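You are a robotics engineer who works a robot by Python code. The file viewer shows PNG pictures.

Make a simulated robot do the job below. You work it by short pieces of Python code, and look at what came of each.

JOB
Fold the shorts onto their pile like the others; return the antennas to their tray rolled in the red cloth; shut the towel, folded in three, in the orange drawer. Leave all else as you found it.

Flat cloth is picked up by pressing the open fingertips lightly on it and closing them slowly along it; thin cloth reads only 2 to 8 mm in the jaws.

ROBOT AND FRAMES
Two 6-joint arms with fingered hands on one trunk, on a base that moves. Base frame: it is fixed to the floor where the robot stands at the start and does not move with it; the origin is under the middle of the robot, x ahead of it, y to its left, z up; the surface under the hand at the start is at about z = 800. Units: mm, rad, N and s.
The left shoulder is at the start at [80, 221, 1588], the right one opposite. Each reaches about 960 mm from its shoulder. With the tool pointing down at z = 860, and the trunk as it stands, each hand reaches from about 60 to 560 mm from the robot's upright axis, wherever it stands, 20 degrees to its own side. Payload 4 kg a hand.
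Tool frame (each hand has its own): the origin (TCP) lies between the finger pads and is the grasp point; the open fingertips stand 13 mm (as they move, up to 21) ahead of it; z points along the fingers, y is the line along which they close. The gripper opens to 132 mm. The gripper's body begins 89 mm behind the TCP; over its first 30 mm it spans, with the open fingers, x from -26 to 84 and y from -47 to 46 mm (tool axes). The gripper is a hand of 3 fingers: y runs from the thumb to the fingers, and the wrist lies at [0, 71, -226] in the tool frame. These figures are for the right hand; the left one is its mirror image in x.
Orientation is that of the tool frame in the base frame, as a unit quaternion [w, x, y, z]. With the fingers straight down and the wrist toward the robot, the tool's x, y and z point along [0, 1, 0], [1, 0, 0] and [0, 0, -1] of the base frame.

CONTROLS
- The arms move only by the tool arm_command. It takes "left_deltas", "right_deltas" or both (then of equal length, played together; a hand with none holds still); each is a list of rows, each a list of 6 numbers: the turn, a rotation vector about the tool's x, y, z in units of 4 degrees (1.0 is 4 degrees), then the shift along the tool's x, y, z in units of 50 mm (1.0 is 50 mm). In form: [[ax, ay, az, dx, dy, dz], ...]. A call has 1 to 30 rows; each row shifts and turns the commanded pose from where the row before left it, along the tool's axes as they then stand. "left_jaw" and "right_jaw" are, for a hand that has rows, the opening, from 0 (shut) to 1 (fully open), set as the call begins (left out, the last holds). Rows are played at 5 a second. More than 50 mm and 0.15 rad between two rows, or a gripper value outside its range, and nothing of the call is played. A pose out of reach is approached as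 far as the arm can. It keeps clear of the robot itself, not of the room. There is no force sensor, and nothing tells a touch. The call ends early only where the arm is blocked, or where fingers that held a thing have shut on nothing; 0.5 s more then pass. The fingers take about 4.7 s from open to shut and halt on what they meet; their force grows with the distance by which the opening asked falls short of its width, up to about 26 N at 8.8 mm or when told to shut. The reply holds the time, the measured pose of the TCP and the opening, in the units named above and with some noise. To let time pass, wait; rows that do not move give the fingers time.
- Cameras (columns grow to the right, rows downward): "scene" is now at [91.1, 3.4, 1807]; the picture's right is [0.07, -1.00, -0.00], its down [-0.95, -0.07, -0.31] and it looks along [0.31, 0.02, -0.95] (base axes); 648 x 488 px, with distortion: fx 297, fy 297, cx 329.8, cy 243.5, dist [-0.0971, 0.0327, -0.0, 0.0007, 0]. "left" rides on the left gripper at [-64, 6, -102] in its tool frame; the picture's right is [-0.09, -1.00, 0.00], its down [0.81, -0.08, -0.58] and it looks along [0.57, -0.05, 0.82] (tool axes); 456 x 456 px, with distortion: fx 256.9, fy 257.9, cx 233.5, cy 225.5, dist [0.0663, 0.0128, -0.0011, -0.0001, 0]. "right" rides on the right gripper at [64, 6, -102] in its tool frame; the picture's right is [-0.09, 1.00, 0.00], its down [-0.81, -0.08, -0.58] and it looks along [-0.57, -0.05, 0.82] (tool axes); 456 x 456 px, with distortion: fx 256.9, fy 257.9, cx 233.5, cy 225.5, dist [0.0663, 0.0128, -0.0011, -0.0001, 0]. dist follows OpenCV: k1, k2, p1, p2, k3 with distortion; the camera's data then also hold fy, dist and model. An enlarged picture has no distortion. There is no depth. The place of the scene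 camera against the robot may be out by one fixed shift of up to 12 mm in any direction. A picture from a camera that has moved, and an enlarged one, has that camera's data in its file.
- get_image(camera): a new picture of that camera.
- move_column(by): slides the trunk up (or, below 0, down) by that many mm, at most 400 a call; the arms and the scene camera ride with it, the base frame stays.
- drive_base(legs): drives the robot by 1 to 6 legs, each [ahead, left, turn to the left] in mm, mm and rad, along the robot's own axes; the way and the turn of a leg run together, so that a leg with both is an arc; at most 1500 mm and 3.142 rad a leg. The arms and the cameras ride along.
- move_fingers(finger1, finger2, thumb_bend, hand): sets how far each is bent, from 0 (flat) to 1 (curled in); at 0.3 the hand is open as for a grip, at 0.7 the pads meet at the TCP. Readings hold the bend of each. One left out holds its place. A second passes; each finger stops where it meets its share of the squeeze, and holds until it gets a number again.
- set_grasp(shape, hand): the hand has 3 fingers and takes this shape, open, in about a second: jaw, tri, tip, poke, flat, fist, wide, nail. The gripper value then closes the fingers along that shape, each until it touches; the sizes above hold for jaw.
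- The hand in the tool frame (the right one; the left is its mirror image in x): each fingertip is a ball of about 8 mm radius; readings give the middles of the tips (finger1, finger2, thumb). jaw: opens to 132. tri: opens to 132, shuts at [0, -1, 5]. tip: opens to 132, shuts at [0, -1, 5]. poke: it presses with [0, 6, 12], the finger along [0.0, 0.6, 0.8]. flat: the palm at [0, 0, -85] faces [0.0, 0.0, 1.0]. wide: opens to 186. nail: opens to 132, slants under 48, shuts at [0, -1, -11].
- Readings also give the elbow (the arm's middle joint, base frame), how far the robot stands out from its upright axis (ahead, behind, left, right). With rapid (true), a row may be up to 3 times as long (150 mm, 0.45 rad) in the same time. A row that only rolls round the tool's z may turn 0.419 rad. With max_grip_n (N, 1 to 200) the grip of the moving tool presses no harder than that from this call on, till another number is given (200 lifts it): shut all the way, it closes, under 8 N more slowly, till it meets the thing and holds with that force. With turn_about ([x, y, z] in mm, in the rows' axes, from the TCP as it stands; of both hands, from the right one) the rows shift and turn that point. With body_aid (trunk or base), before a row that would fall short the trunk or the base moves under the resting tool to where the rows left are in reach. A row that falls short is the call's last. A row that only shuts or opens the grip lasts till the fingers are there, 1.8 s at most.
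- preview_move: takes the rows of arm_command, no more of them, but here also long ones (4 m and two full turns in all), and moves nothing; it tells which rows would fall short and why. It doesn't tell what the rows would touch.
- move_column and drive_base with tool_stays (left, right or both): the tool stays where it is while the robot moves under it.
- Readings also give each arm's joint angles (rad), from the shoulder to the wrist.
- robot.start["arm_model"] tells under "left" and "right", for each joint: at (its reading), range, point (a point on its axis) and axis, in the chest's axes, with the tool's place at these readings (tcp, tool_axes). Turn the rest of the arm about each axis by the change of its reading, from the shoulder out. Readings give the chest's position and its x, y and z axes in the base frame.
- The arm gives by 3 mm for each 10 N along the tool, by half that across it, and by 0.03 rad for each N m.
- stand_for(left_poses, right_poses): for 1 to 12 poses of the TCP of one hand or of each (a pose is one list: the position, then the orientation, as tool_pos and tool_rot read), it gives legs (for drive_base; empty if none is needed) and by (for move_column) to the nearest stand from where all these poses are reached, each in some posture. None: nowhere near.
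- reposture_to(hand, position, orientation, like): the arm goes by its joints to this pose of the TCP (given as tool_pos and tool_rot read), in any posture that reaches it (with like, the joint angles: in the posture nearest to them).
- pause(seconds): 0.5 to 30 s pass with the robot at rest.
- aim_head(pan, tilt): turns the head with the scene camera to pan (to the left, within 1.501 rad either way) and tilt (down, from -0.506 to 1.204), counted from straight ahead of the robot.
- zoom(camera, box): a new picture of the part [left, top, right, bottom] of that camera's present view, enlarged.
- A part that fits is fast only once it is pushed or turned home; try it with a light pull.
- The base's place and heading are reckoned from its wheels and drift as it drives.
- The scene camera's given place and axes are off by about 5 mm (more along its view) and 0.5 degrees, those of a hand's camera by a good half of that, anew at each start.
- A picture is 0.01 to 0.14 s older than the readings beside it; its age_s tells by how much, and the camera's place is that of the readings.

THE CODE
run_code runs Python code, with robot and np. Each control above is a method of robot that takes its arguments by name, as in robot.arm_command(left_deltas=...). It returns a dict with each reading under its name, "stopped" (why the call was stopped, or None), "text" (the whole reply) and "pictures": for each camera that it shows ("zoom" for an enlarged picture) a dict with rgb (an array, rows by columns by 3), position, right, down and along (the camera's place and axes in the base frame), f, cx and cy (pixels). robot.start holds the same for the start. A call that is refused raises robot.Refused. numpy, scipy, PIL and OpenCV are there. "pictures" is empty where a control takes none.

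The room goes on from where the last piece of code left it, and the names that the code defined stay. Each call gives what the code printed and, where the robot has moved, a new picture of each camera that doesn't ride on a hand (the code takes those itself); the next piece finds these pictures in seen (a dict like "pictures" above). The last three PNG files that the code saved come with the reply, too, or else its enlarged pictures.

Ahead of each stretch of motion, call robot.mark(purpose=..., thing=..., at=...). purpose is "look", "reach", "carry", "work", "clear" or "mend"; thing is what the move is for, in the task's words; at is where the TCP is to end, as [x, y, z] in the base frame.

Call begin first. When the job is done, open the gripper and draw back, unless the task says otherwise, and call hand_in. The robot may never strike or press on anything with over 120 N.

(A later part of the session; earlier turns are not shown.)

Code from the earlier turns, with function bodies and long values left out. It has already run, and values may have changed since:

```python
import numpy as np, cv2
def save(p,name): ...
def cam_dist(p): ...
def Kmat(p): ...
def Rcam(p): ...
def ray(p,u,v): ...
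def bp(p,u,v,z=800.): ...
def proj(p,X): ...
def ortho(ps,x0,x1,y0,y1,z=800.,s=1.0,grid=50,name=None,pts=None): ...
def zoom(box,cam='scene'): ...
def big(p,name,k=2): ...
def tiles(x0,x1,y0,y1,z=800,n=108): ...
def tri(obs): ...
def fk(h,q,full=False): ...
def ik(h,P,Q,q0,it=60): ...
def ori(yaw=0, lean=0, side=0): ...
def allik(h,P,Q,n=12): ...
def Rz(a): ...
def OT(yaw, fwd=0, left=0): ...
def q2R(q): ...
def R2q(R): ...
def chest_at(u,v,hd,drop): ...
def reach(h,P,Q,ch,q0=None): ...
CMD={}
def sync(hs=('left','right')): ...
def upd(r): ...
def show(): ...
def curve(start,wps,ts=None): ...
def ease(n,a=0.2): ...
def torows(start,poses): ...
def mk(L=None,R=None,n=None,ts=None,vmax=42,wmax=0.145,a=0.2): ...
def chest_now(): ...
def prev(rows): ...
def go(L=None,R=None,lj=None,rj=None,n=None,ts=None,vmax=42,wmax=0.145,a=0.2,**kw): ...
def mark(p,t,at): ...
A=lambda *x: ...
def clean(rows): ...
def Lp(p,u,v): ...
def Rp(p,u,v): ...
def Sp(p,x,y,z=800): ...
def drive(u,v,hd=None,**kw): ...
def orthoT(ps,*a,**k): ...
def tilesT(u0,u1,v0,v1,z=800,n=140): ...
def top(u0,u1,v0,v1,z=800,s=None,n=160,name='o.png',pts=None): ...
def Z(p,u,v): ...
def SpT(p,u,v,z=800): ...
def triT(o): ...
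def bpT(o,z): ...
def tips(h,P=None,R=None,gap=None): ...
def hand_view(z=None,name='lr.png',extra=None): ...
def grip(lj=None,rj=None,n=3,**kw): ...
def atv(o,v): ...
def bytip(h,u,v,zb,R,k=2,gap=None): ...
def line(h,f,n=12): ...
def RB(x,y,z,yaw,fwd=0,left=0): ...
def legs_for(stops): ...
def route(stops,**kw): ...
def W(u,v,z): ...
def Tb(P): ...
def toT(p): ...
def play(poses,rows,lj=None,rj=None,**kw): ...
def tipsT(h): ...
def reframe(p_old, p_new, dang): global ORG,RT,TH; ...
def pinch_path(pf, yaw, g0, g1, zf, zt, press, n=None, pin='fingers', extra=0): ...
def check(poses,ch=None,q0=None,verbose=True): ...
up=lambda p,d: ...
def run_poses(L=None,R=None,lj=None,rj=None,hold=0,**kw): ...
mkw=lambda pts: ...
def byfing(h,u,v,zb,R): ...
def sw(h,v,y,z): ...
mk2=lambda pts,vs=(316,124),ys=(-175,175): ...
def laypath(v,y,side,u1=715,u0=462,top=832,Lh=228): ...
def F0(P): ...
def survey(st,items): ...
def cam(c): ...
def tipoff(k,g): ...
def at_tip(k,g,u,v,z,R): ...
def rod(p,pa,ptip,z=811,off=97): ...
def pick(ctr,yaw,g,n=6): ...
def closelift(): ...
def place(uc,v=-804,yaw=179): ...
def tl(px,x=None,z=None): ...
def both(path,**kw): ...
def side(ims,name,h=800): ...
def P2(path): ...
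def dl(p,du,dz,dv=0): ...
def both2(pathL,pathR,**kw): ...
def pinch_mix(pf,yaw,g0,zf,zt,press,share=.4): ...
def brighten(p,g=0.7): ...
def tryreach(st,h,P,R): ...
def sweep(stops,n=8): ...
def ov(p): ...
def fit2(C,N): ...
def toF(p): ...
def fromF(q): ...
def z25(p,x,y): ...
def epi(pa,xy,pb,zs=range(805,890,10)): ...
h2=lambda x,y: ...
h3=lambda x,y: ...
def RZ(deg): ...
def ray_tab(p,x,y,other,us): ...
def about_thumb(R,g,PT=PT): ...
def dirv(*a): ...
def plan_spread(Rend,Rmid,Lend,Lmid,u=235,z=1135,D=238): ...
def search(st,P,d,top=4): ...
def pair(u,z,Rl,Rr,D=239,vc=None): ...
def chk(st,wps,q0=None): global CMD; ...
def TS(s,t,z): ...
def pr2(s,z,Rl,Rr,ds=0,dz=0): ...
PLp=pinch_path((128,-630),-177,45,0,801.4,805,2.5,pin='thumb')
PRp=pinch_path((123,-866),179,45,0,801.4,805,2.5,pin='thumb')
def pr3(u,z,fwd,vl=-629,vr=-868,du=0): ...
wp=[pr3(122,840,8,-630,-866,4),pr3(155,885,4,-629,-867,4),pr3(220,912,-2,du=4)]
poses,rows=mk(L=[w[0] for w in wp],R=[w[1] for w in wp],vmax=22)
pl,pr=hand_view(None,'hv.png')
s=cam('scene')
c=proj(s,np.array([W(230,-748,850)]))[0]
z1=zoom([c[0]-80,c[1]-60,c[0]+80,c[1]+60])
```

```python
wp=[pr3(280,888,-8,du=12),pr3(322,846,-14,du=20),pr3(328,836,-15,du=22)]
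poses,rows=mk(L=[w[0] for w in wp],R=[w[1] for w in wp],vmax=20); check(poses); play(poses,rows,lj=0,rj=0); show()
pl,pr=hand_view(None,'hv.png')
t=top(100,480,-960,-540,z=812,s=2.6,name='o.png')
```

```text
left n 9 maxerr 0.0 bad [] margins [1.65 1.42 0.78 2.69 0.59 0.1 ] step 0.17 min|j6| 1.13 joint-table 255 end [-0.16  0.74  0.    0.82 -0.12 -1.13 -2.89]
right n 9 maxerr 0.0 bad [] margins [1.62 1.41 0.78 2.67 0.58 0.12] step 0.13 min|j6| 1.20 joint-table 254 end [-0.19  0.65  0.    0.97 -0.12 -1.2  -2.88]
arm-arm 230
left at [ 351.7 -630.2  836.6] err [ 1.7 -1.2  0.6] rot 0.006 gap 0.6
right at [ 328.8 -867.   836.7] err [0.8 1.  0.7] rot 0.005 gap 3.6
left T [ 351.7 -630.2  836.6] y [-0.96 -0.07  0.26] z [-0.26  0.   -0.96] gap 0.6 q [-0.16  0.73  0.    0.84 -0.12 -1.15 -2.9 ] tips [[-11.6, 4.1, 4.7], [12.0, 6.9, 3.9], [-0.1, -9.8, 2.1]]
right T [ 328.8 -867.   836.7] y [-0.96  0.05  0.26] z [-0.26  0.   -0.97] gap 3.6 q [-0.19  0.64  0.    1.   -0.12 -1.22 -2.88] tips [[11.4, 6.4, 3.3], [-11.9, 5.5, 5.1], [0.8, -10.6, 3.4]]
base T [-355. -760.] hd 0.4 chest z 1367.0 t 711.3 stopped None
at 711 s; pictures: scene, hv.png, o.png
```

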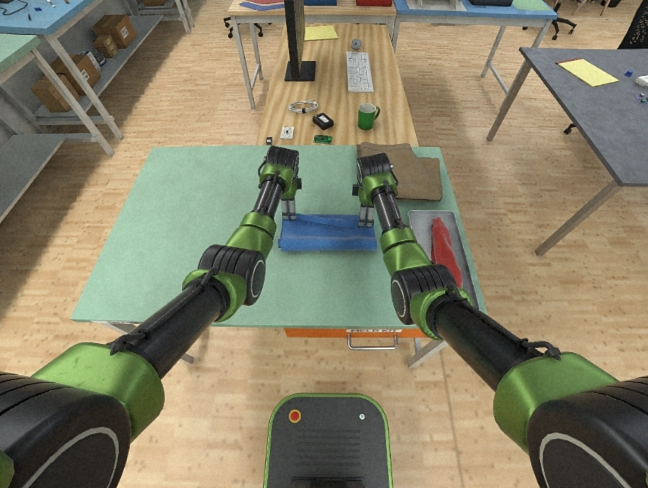

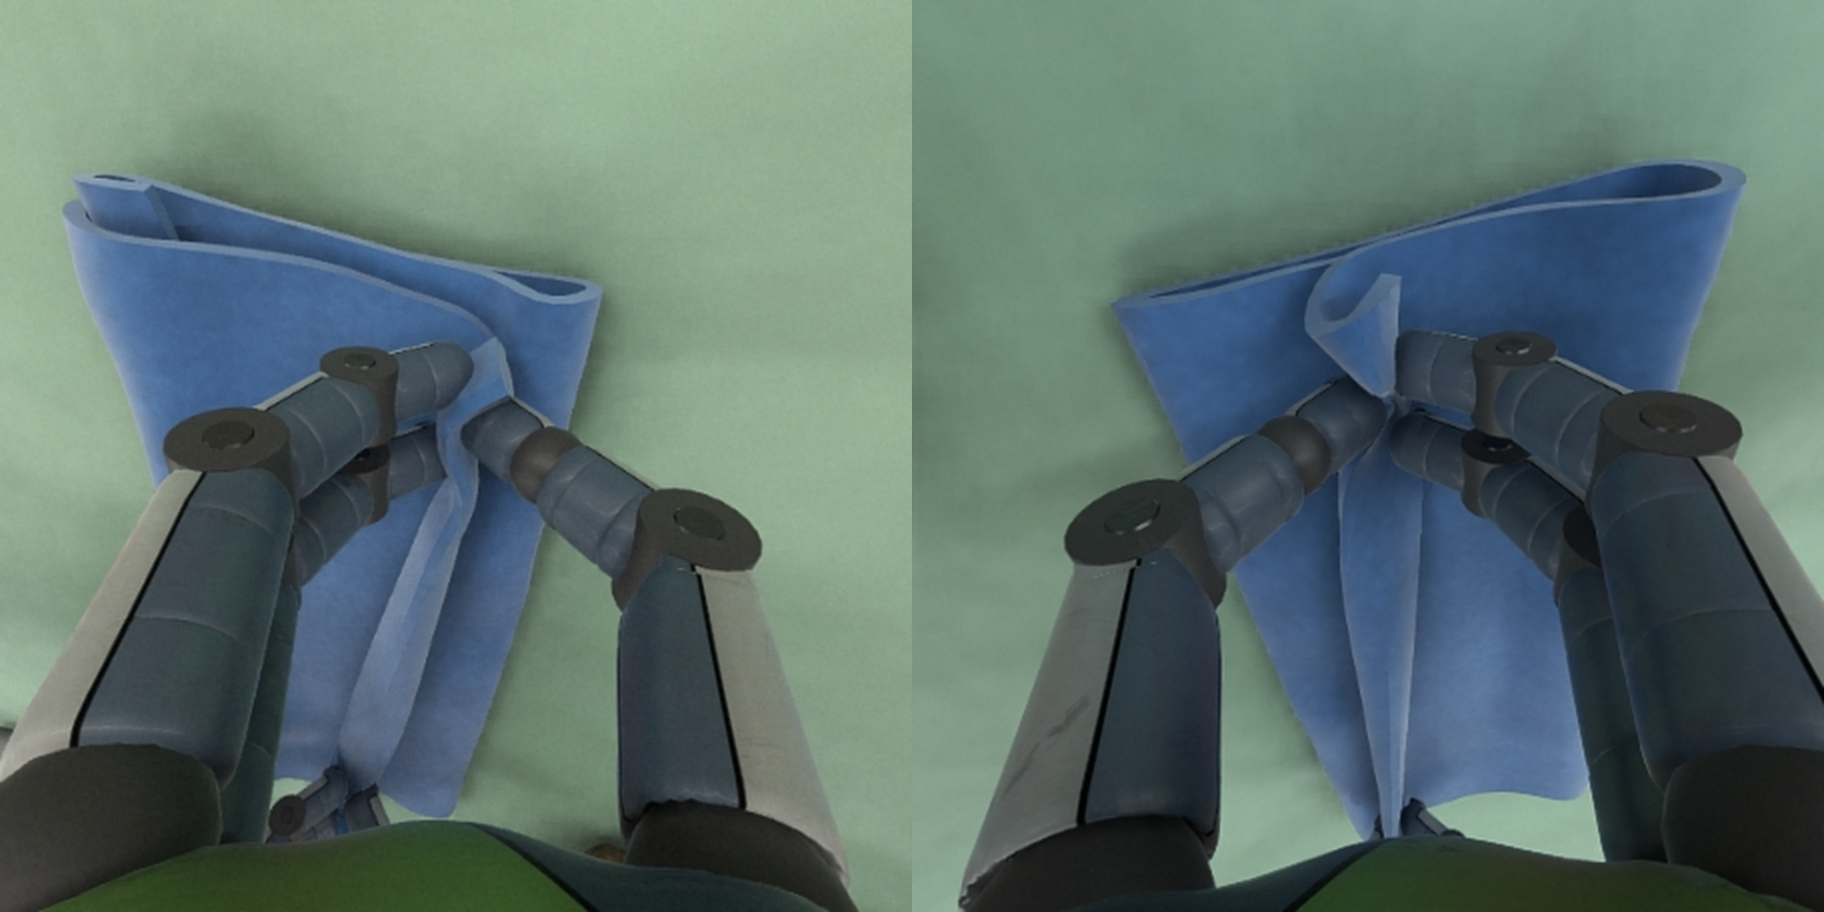

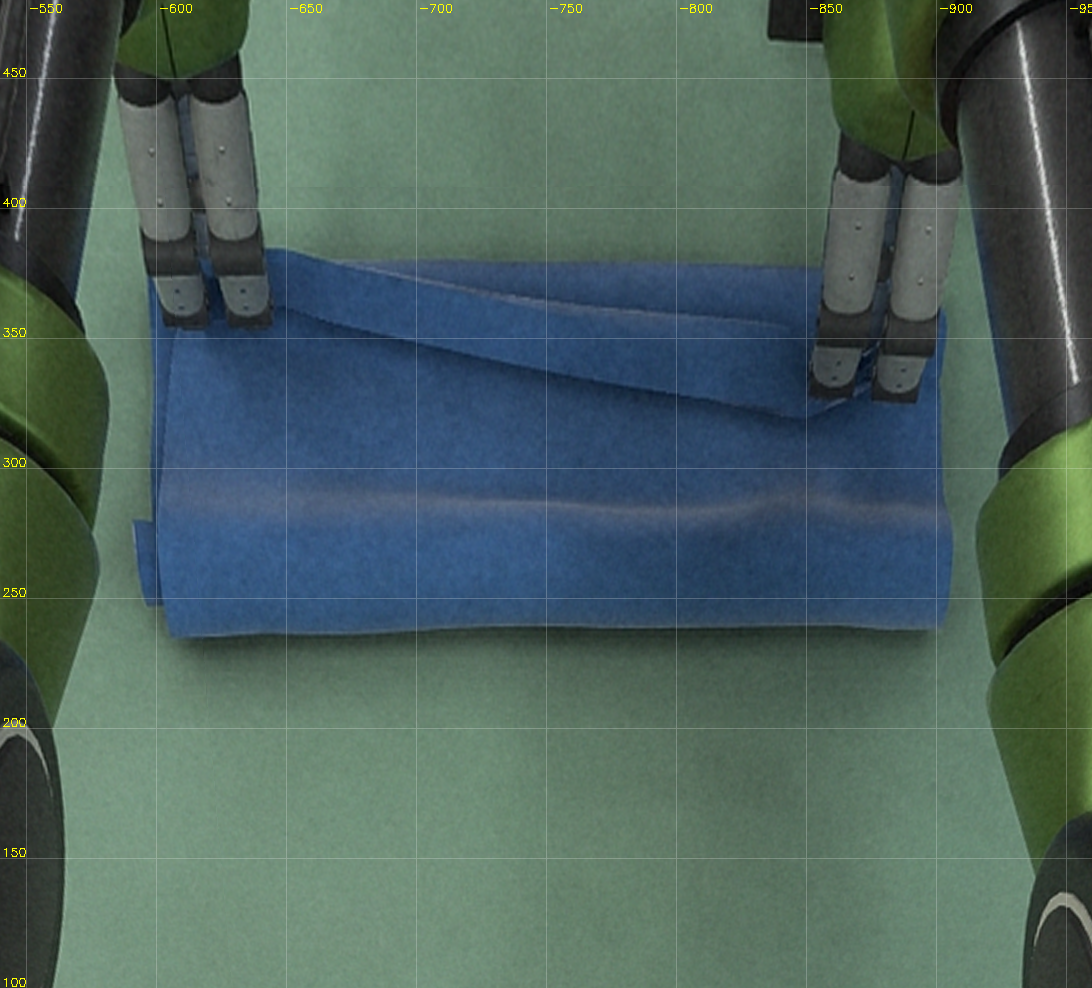

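```python
mark('mend','towel: second fold went too far, ease it back',W(205,-748,912))
wp=[pr3(290,872,-10,du=16),pr3(240,902,-4,du=8),pr3(195,905,0,du=4)]
poses,rows=mk(L=[w[0] for w in wp],R=[w[1] for w in wp],vmax=24); play(poses,rows,lj=0,rj=0)
pl,pr=hand_view(None,'hv.png')
```

```text
left at [ 200.7 -629.3  905.3] err [ 1.7 -0.3  0.3] rot 0.007 gap 0.6
right at [ 196.3 -867.5  904.9] err [ 1.3  0.5 -0.1] rot 0.007 gap 3.6
at 714 s; pictures: scene, hv.png
```

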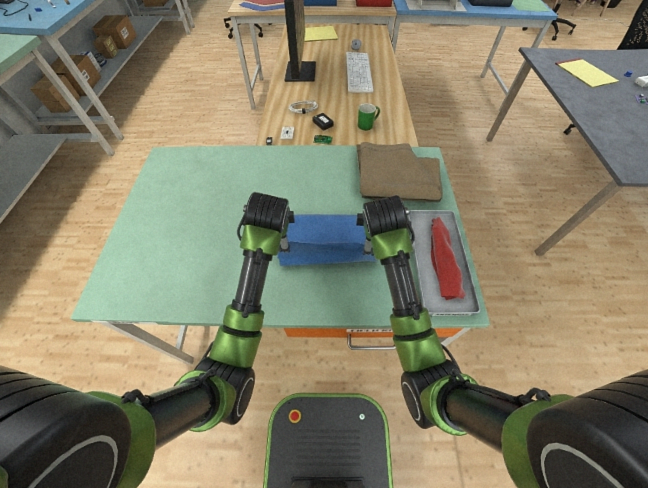

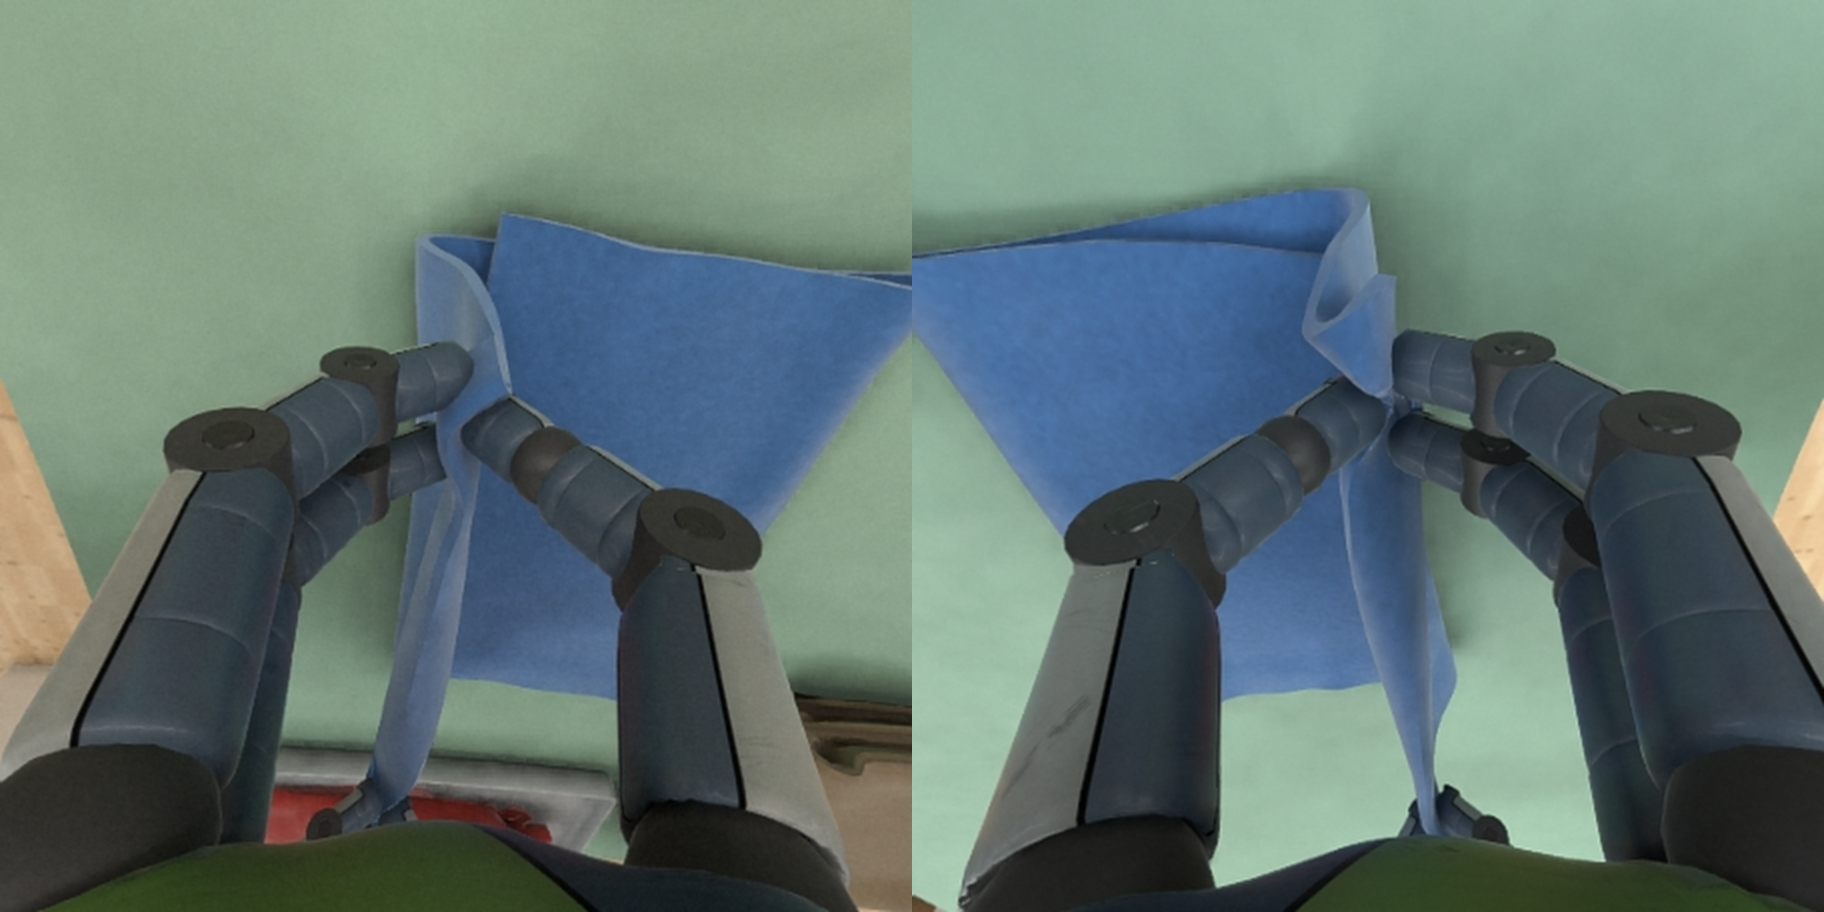

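```python
mark('work','towel: fold the near third over',W(305,-748,836))
wp=[pr3(248,886,-7,du=12),pr3(286,850,-13,du=20),pr3(294,836,-15,du=23)]
poses,rows=mk(L=[w[0] for w in wp],R=[w[1] for w in wp],vmax=20); play(poses,rows,lj=0,rj=0)
pl,pr=hand_view(None,'hv.png')
t=top(100,480,-960,-540,z=812,s=2.6,name='o.png')
```

```text
left at [ 317.7 -630.1  836.6] err [ 0.7 -1.1  0.6] rot 0.004 gap 0.6
right at [ 295.7 -867.   836.6] err [1.7 1.  0.6] rot 0.009 gap 3.6
at 716 s; pictures: scene, hv.png, o.png
```

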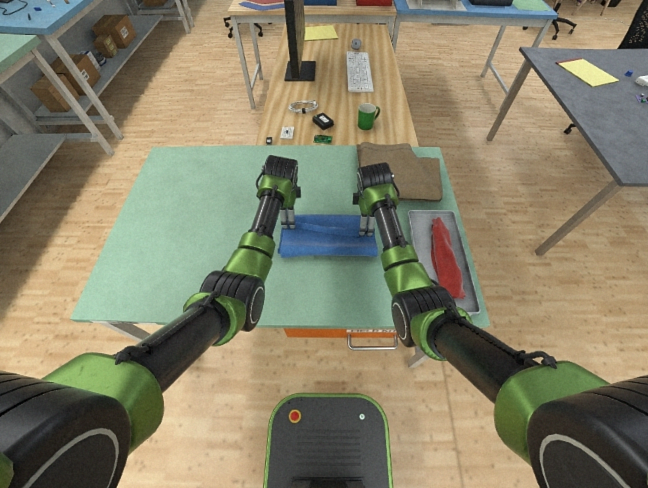

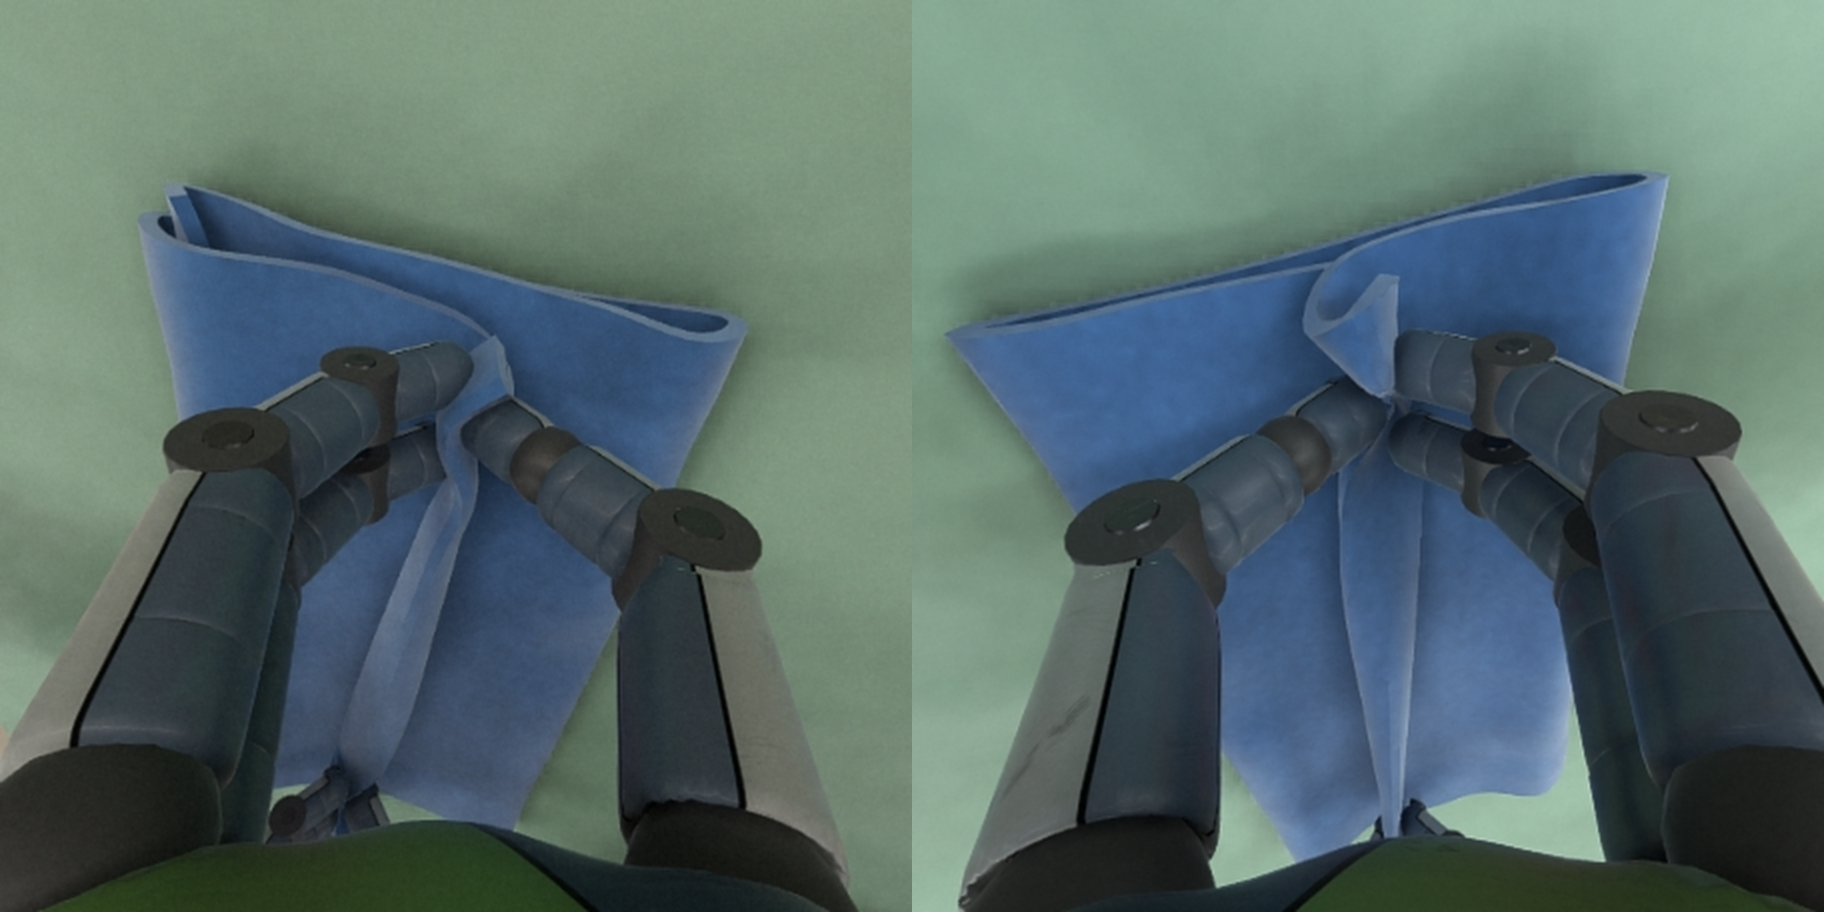

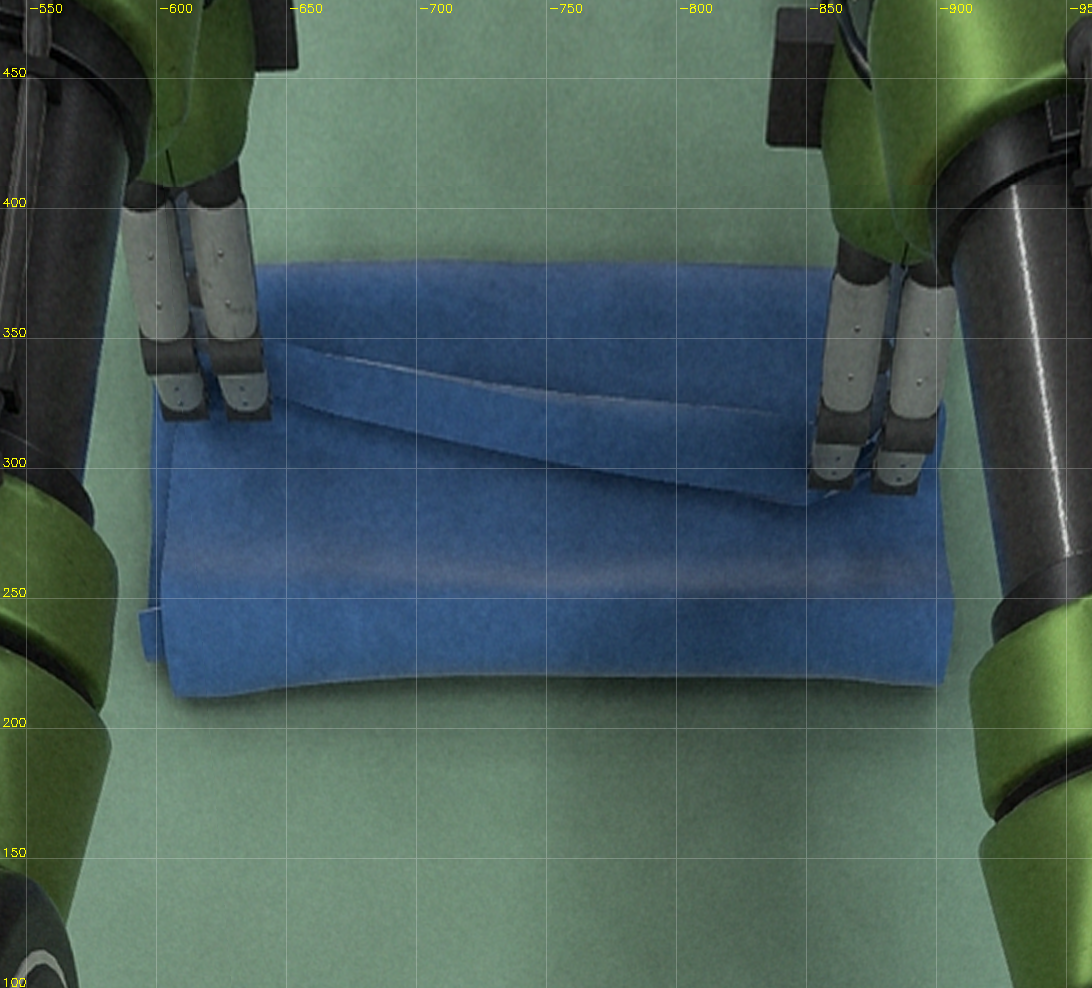

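```python
mark('clear','towel: second fold',W(380,-748,890))
wp=[pr3(300,836,-14,du=23)]
go(L=[wp[0][0]],R=[wp[0][1]],n=3,lj=24,rj=24)
pl,pr=hand_view(None,'hv0.png')
wp=[pr3(335,834,-8,du=20),pr3(368,836,-3,du=12),pr3(385,872,0,-615,-885,du=4)]
poses,rows=mk(L=[w[0] for w in wp],R=[w[1] for w in wp],vmax=18); check(poses); play(poses,rows,lj=24,rj=24)
pl,pr=hand_view(None,'hv.png')
t=top(100,480,-960,-540,z=812,s=2.6,name='o.png')
```

```text
left at [ 324.  -629.4  835.7] err [ 1.  -0.4 -0.3] rot 0.007 gap 25.5
right at [ 300.9 -868.3  835.4] err [ 0.9 -0.3 -0.6] rot 0.004 gap 25.5
left n 9 maxerr 0.1 bad [] margins [1.7  1.5  0.9  2.69 0.81 0.1 ] step 0.06 min|j6| 0.97 joint-table 265 end [-0.14  0.64  0.    1.08 -0.16 -1.03 -2.9 ]
right n 9 maxerr 0.1 bad [] margins [1.67 1.54 0.97 2.68 0.76 0.11] step 0.06 min|j6| 1.00 joint-table 265 end [-0.16  0.62  0.    1.1  -0.16 -1.04 -2.89]
arm-arm 230
left at [ 390.1 -614.8  871.2] err [ 1.1  0.2 -0.8] rot 0.004 gap 23.8
right at [ 386.  -885.4  871.7] err [ 1.  -0.4 -0.3] rot 0.005 gap 22.4
at 720 s; pictures: scene, hv0.png, hv.png, o.png
```

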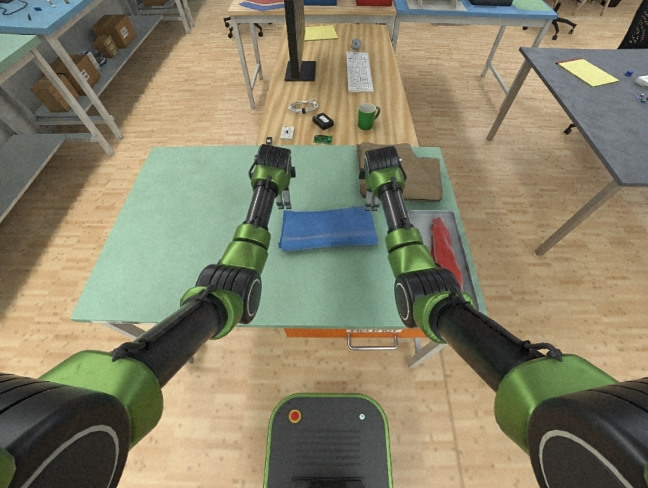

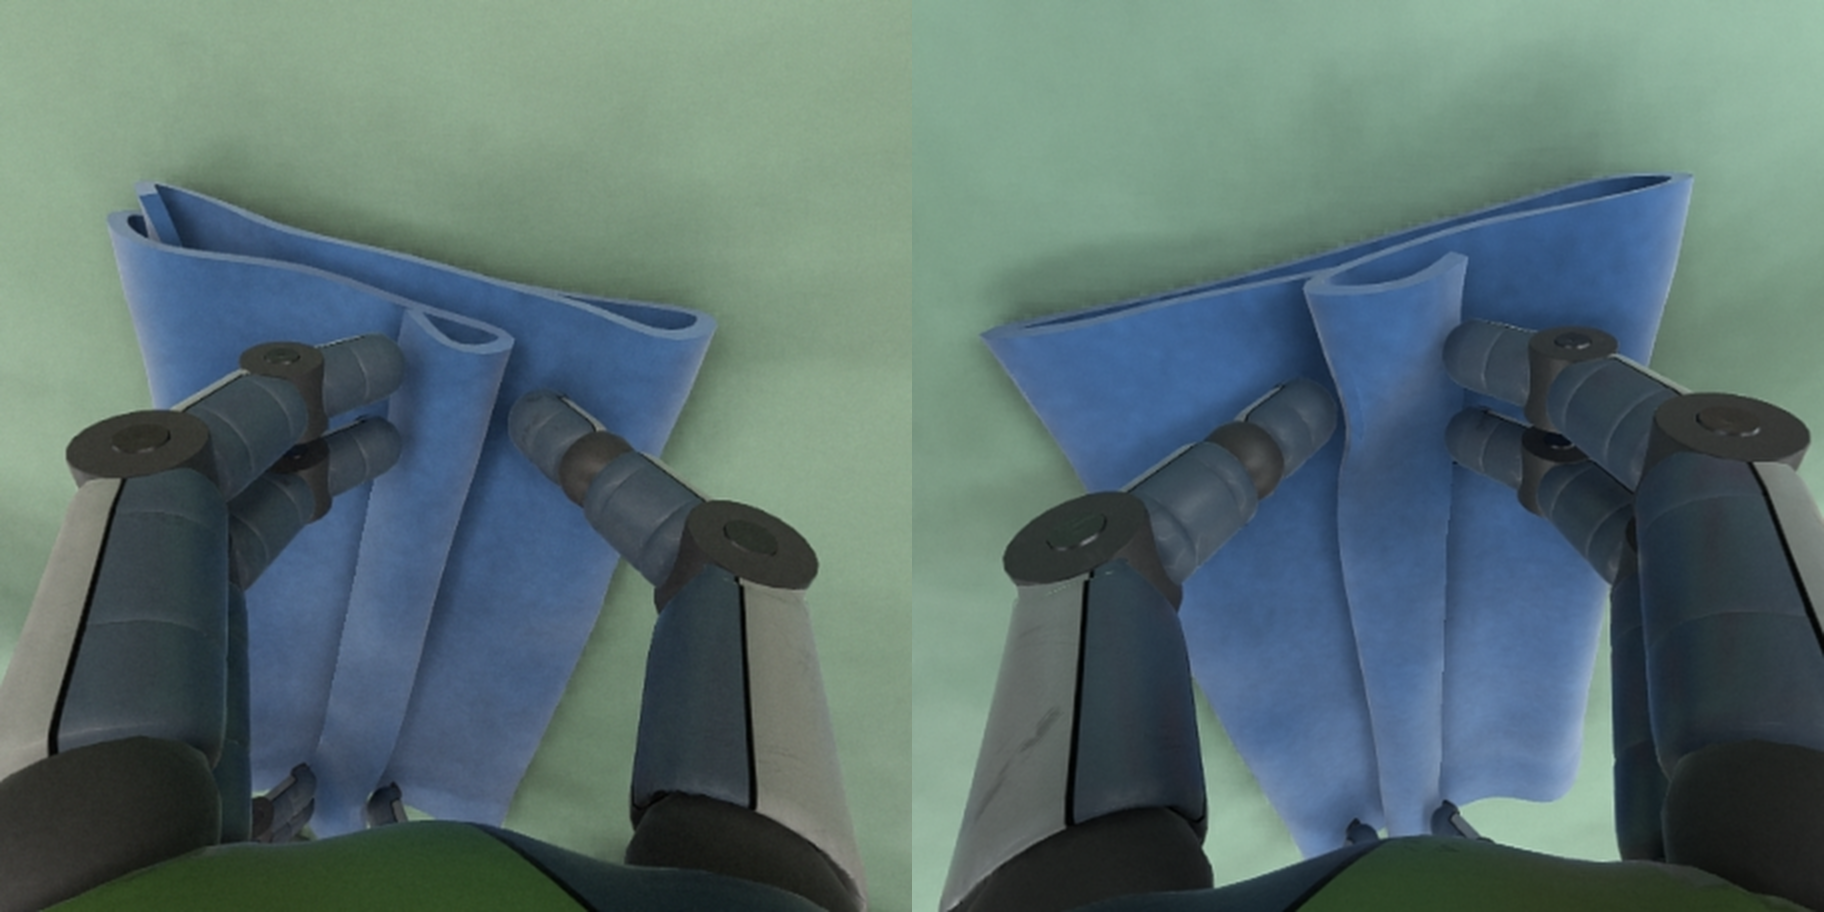

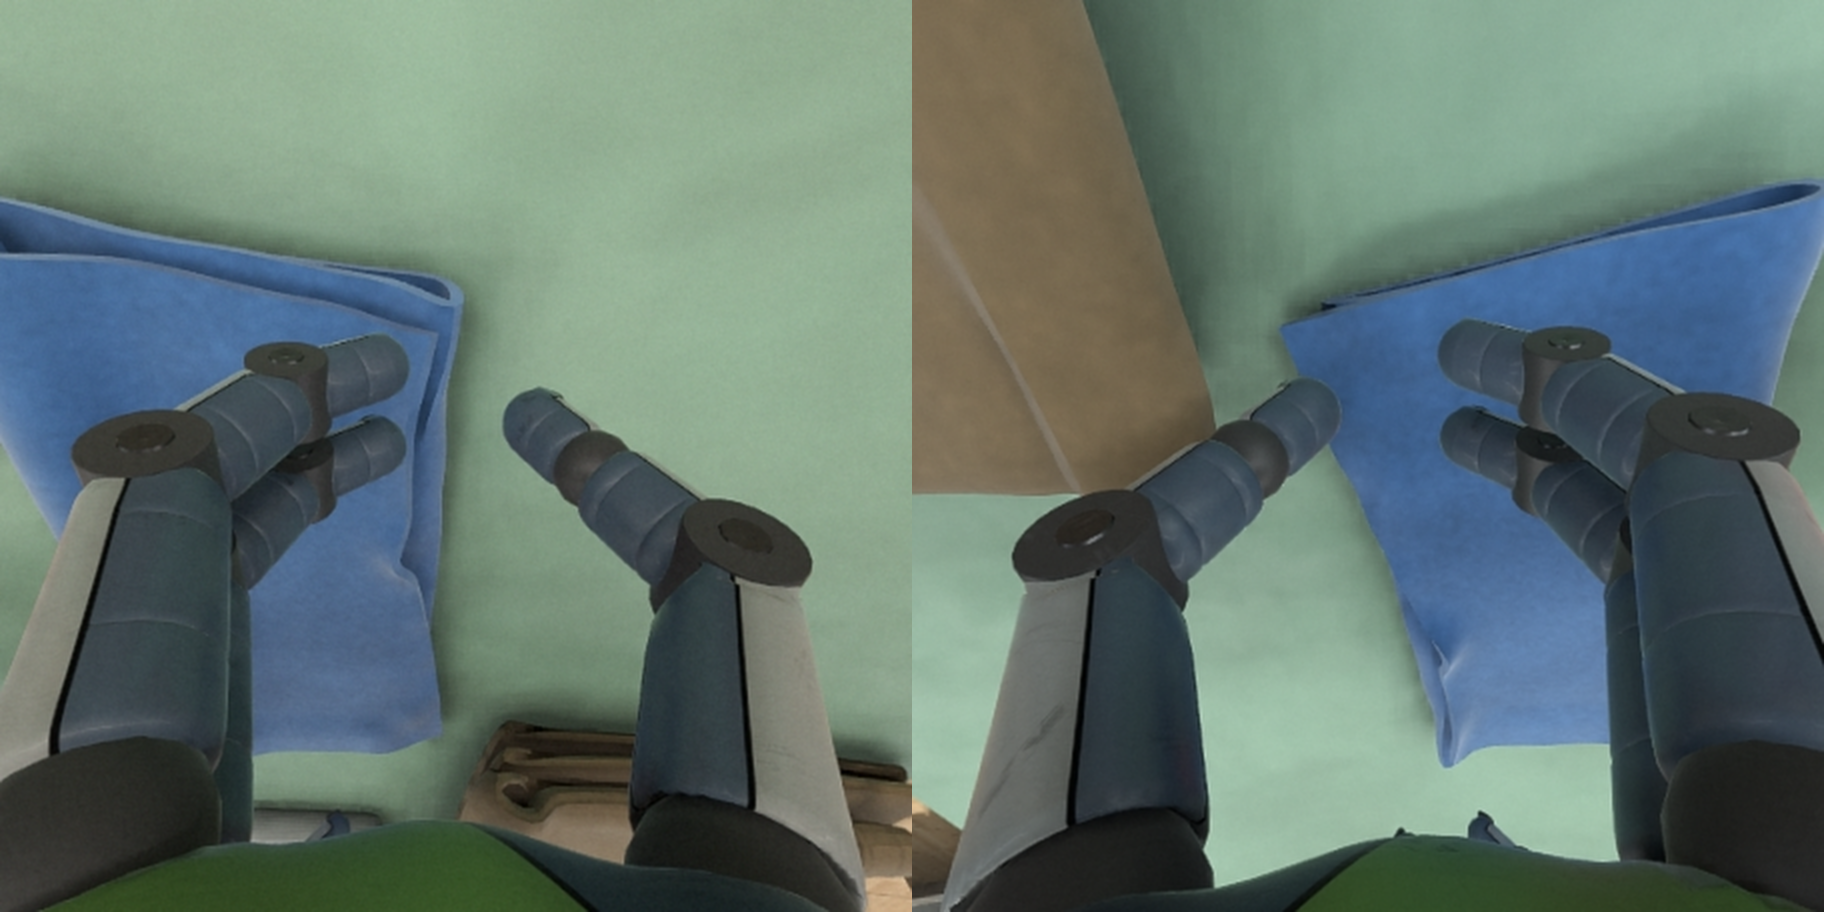

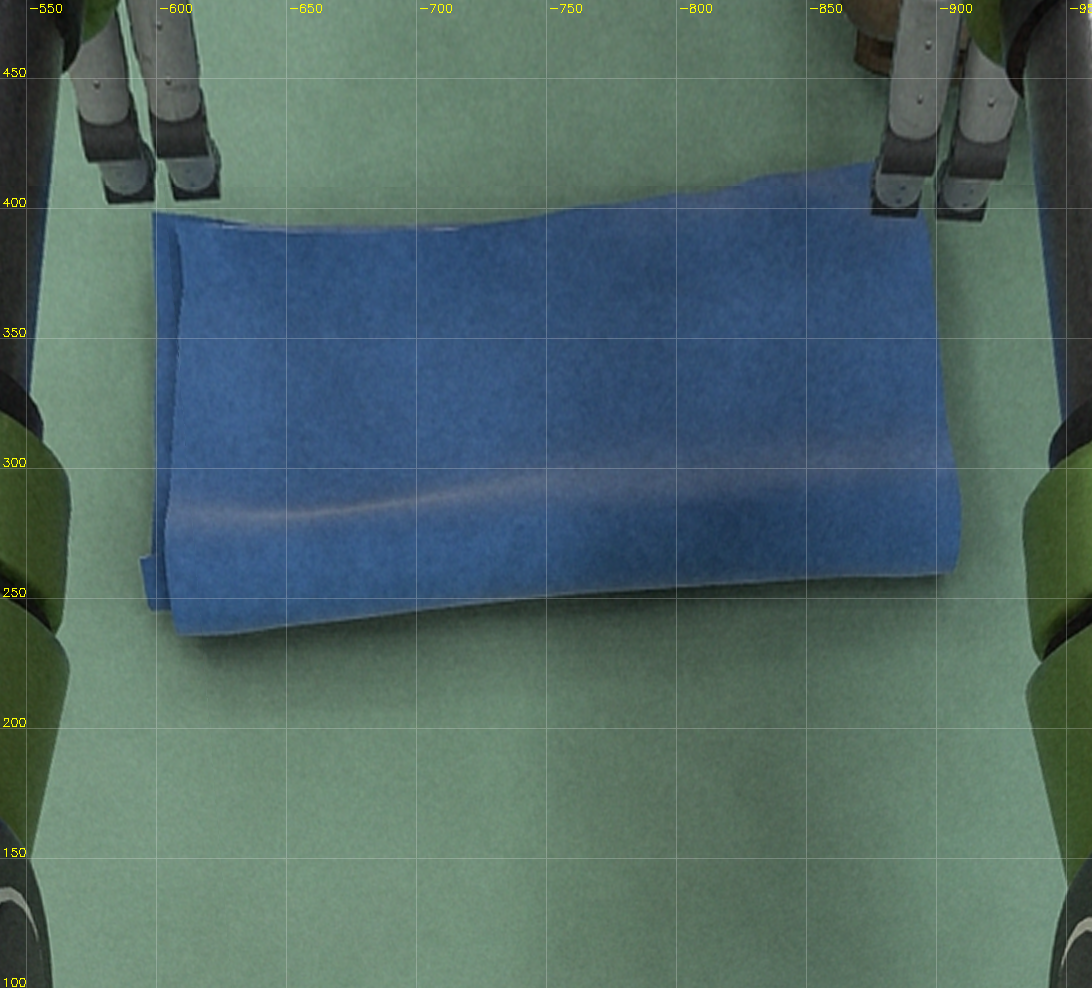

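```python
s=cam('scene'); c=proj(s,np.array([W(-10,-887,700)]))[0]; ZH4=toF(zoom([c[0]-40,c[1]-30,c[0]+40,c[1]+30])); big(ZH4,'z.png',2)
def chk1(st,h,wps,q0=None):
    old=dict(CMD); CMD[h]=wps[0]
    poses,rows=mk(**{h[0].upper():wps[1:]},vmax=30); CMD.update(old)
    return check(poses,ch=chest_at(*st),q0=q0)
for st in ((-720,-760,0,220),(-760,-760,0,260),(-720,-800,0,260)):
    for lean in (45,60):
        print(st,lean); Rh=OT(180,lean)
        chk1(st,'right',[(W(20,-885,872),OT(177)),(W(-110,-887,790),OT(179,lean*.7)),(W(-75,-887,725),Rh),(W(-23,-887,686),Rh),(W(-170,-887,686),Rh),(W(-323,-887,686),Rh)])
```

```text
(-720, -760, 0, 220) 45
right n 33 maxerr 0.1 bad [] margins [1.12 0.71 0.57 0.16 0.97 0.12] step 0.60 min|j6| 0.28 joint-table 233 end [-0.75 -0.44  0.    1.44 -2.01 -0.85 -0.87]
(-720, -760, 0, 220) 60
right n 37 maxerr 1318.7 bad [19, 20, 21, 22, 24, 25] margins [0.69 0.   0.   0.   0.   0.  ] step 3.17 min|j6| 0.31 joint-table 266 end [-1.17  2.16  0.    0.03 -2.15 -1.64  3.  ]
(-760, -760, 0, 260) 45
right n 33 maxerr 0.1 bad [] margins [1.28 0.72 0.66 0.22 0.94 0.11] step 0.66 min|j6| 0.25 joint-table 233 end [-0.59 -0.43  0.    1.58 -2.01 -0.66 -0.97]
(-760, -760, 0, 260) 60
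right n 37 maxerr 1292.1 bad [20, 21, 22, 23, 24, 25] margins [0.8 0.  0.  0.  0.  0. ] step 3.16 min|j6| 0.28 joint-table 258 end [-1.06  2.16  0.    0.03 -1.08 -1.43  3.  ]
(-720, -800, 0, 260) 45
right n 33 maxerr 0.1 bad [] margins [0.94 0.71 0.84 0.5  0.86 0.17] step 0.44 min|j6| 0.38 joint-table 233 end [-0.92 -0.44  0.    1.58 -1.78 -0.95 -1.1 ]
(-720, -800, 0, 260) 60
right n 37 maxerr 0.1 bad [] margins [0.84 0.78 0.4  0.13 0.76 0.17] step 0.35 min|j6| 0.42 joint-table 254 end [-1.03 -0.37  0.    1.33 -2.04 -1.25 -0.83]
at 720 s; pictures: z.png
```

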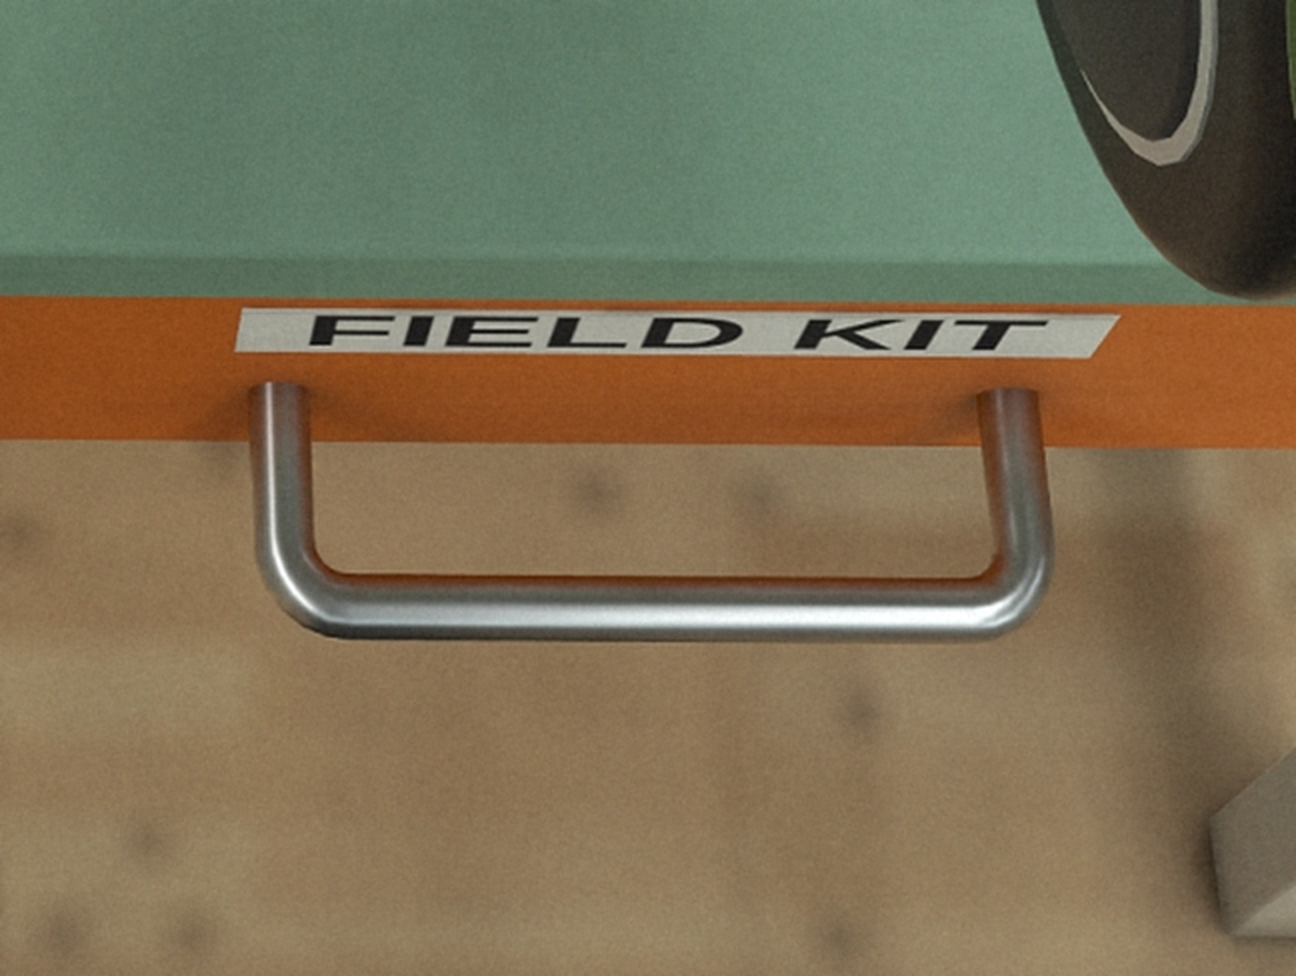

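```python
for st in ((-700,-850,0,220),(-740,-850,0,220),(-740,-880,0,220)):
    for lean in (32,40):
        print(st,lean); Rh=OT(180,lean)
        chk1(st,'right',[(W(0,-975,900),OT(177)),(W(-90,-900,800),OT(179,lean*.7)),(W(-62,-887,730),Rh),(W(-28,-887,686),Rh),(W(-170,-887,686),Rh),(W(-318,-887,686),Rh)])
```

```text
(-700, -850, 0, 220) 32
right n 30 maxerr 0.1 bad [] margins [0.86 0.83 0.73 1.02 0.82 0.11] step 0.27 min|j6| 0.42 joint-table 211 end [-1.01 -0.32  0.    1.52 -1.44 -0.94 -1.33]
(-700, -850, 0, 220) 40
right n 31 maxerr 0.1 bad [] margins [0.78 0.84 0.63 0.64 0.82 0.11] step 0.36 min|j6| 0.47 joint-table 229 end [-1.08 -0.31  0.    1.42 -1.62 -1.06 -1.14]
(-740, -850, 0, 220) 32
right n 30 maxerr 0.1 bad [] margins [1.   0.89 0.37 0.68 0.9  0.11] step 0.39 min|j6| 0.40 joint-table 211 end [-0.87 -0.27  0.    1.48 -1.47 -0.82 -1.37]
(-740, -850, 0, 220) 40
right n 31 maxerr 5.0 bad [15] margins [0.94 0.89 0.27 0.42 0.9  0.11] step 0.42 min|j6| 0.43 joint-table 231 end [-0.93 -0.26  0.    1.38 -1.69 -0.92 -1.14]
(-740, -880, 0, 220) 32
right n 30 maxerr 744.2 bad [14, 16, 17, 18, 19, 20] margins [0.77 1.19 0.09 0.56 0.9  0.  ] step 3.68 min|j6| 0.45 joint-table 215 end [-1.1   0.04  0.    1.32 -1.32 -1.06  3.  ]
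(-740, -880, 0, 220) 40
right n 31 maxerr 867.9 bad [14, 15, 16, 17, 18, 19] margins [0.58 1.33 0.02 0.4  0.77 0.  ] step 3.47 min|j6| 0.49 joint-table 237 end [-1.29  0.56  0.    0.24 -1.67 -1.23  3.  ]
at 720 s; pictures: none, as the robot has not moved
```

```python
mark('reach','handle of the orange drawer',W(-28,-887,686))
go(L=[(W(345,-590,945),OT(-168,5))],R=[(W(345,-875,945),OT(172,8))],lj=45,rj=32)
drive(-700,-850,0); show()
s=cam('scene'); c=proj(s,np.array([W(-10,-887,700)]))[0]; ZH5=toF(zoom([c[0]-40,c[1]-30,c[0]+40,c[1]+30]))
Rh=OT(180,36)
poses,rows=mk(R=[(W(-85,-915,860),OT(177,20)),(W(-95,-887,760),Rh)],vmax=34); check(poses); play(poses,rows,rj=32)
pl,pr=hand_view(None,'hv.png'); big(ZH5,'z.png',2)
```

```text
left at [ 346.2 -589.5  944.5] err [ 1.2  0.5 -0.5] rot 0.002 gap 44.8
right at [ 345.7 -875.4  944.3] err [ 0.7 -0.4 -0.7] rot 0.003 gap 30.0
left T [  10.7 -689.1  945.4] y [-0.98 -0.19 -0.08] z [ 0.08  0.   -1.  ] gap 44.8 q [-0.13  0.49  0.    1.52 -0.24 -1.26 -2.82] tips [[-11.7, 29.8, 5.0], [11.2, 30.5, 4.7], [0.9, -32.0, 4.3]]
right T [   6.6 -974.5  945.3] y [-0.98  0.15 -0.14] z [ 0.14  0.   -0.99] gap 30.0 q [-0.21  0.47  0.    1.54 -0.26 -1.21 -2.79] tips [[11.3, 24.3, 5.7], [-12.0, 23.2, 6.0], [-0.2, -25.3, 4.1]]
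base T [-687. -846.] hd -0.9 chest z 1367.0 t 723.1 stopped None
right n 10 maxerr 0.1 bad [] margins [1.35 1.17 0.82 1.51 0.81 0.22] step 0.30 min|j6| 0.50 joint-table 302 end [-0.52  0.02  0.    1.39 -1.35 -0.5  -1.68]
right at [ -94.3 -885.6  758.8] err [ 0.7  1.4 -1.2] rot 0.005 gap 30.0
at 726 s; pictures: scene, hv.png, z.png
```

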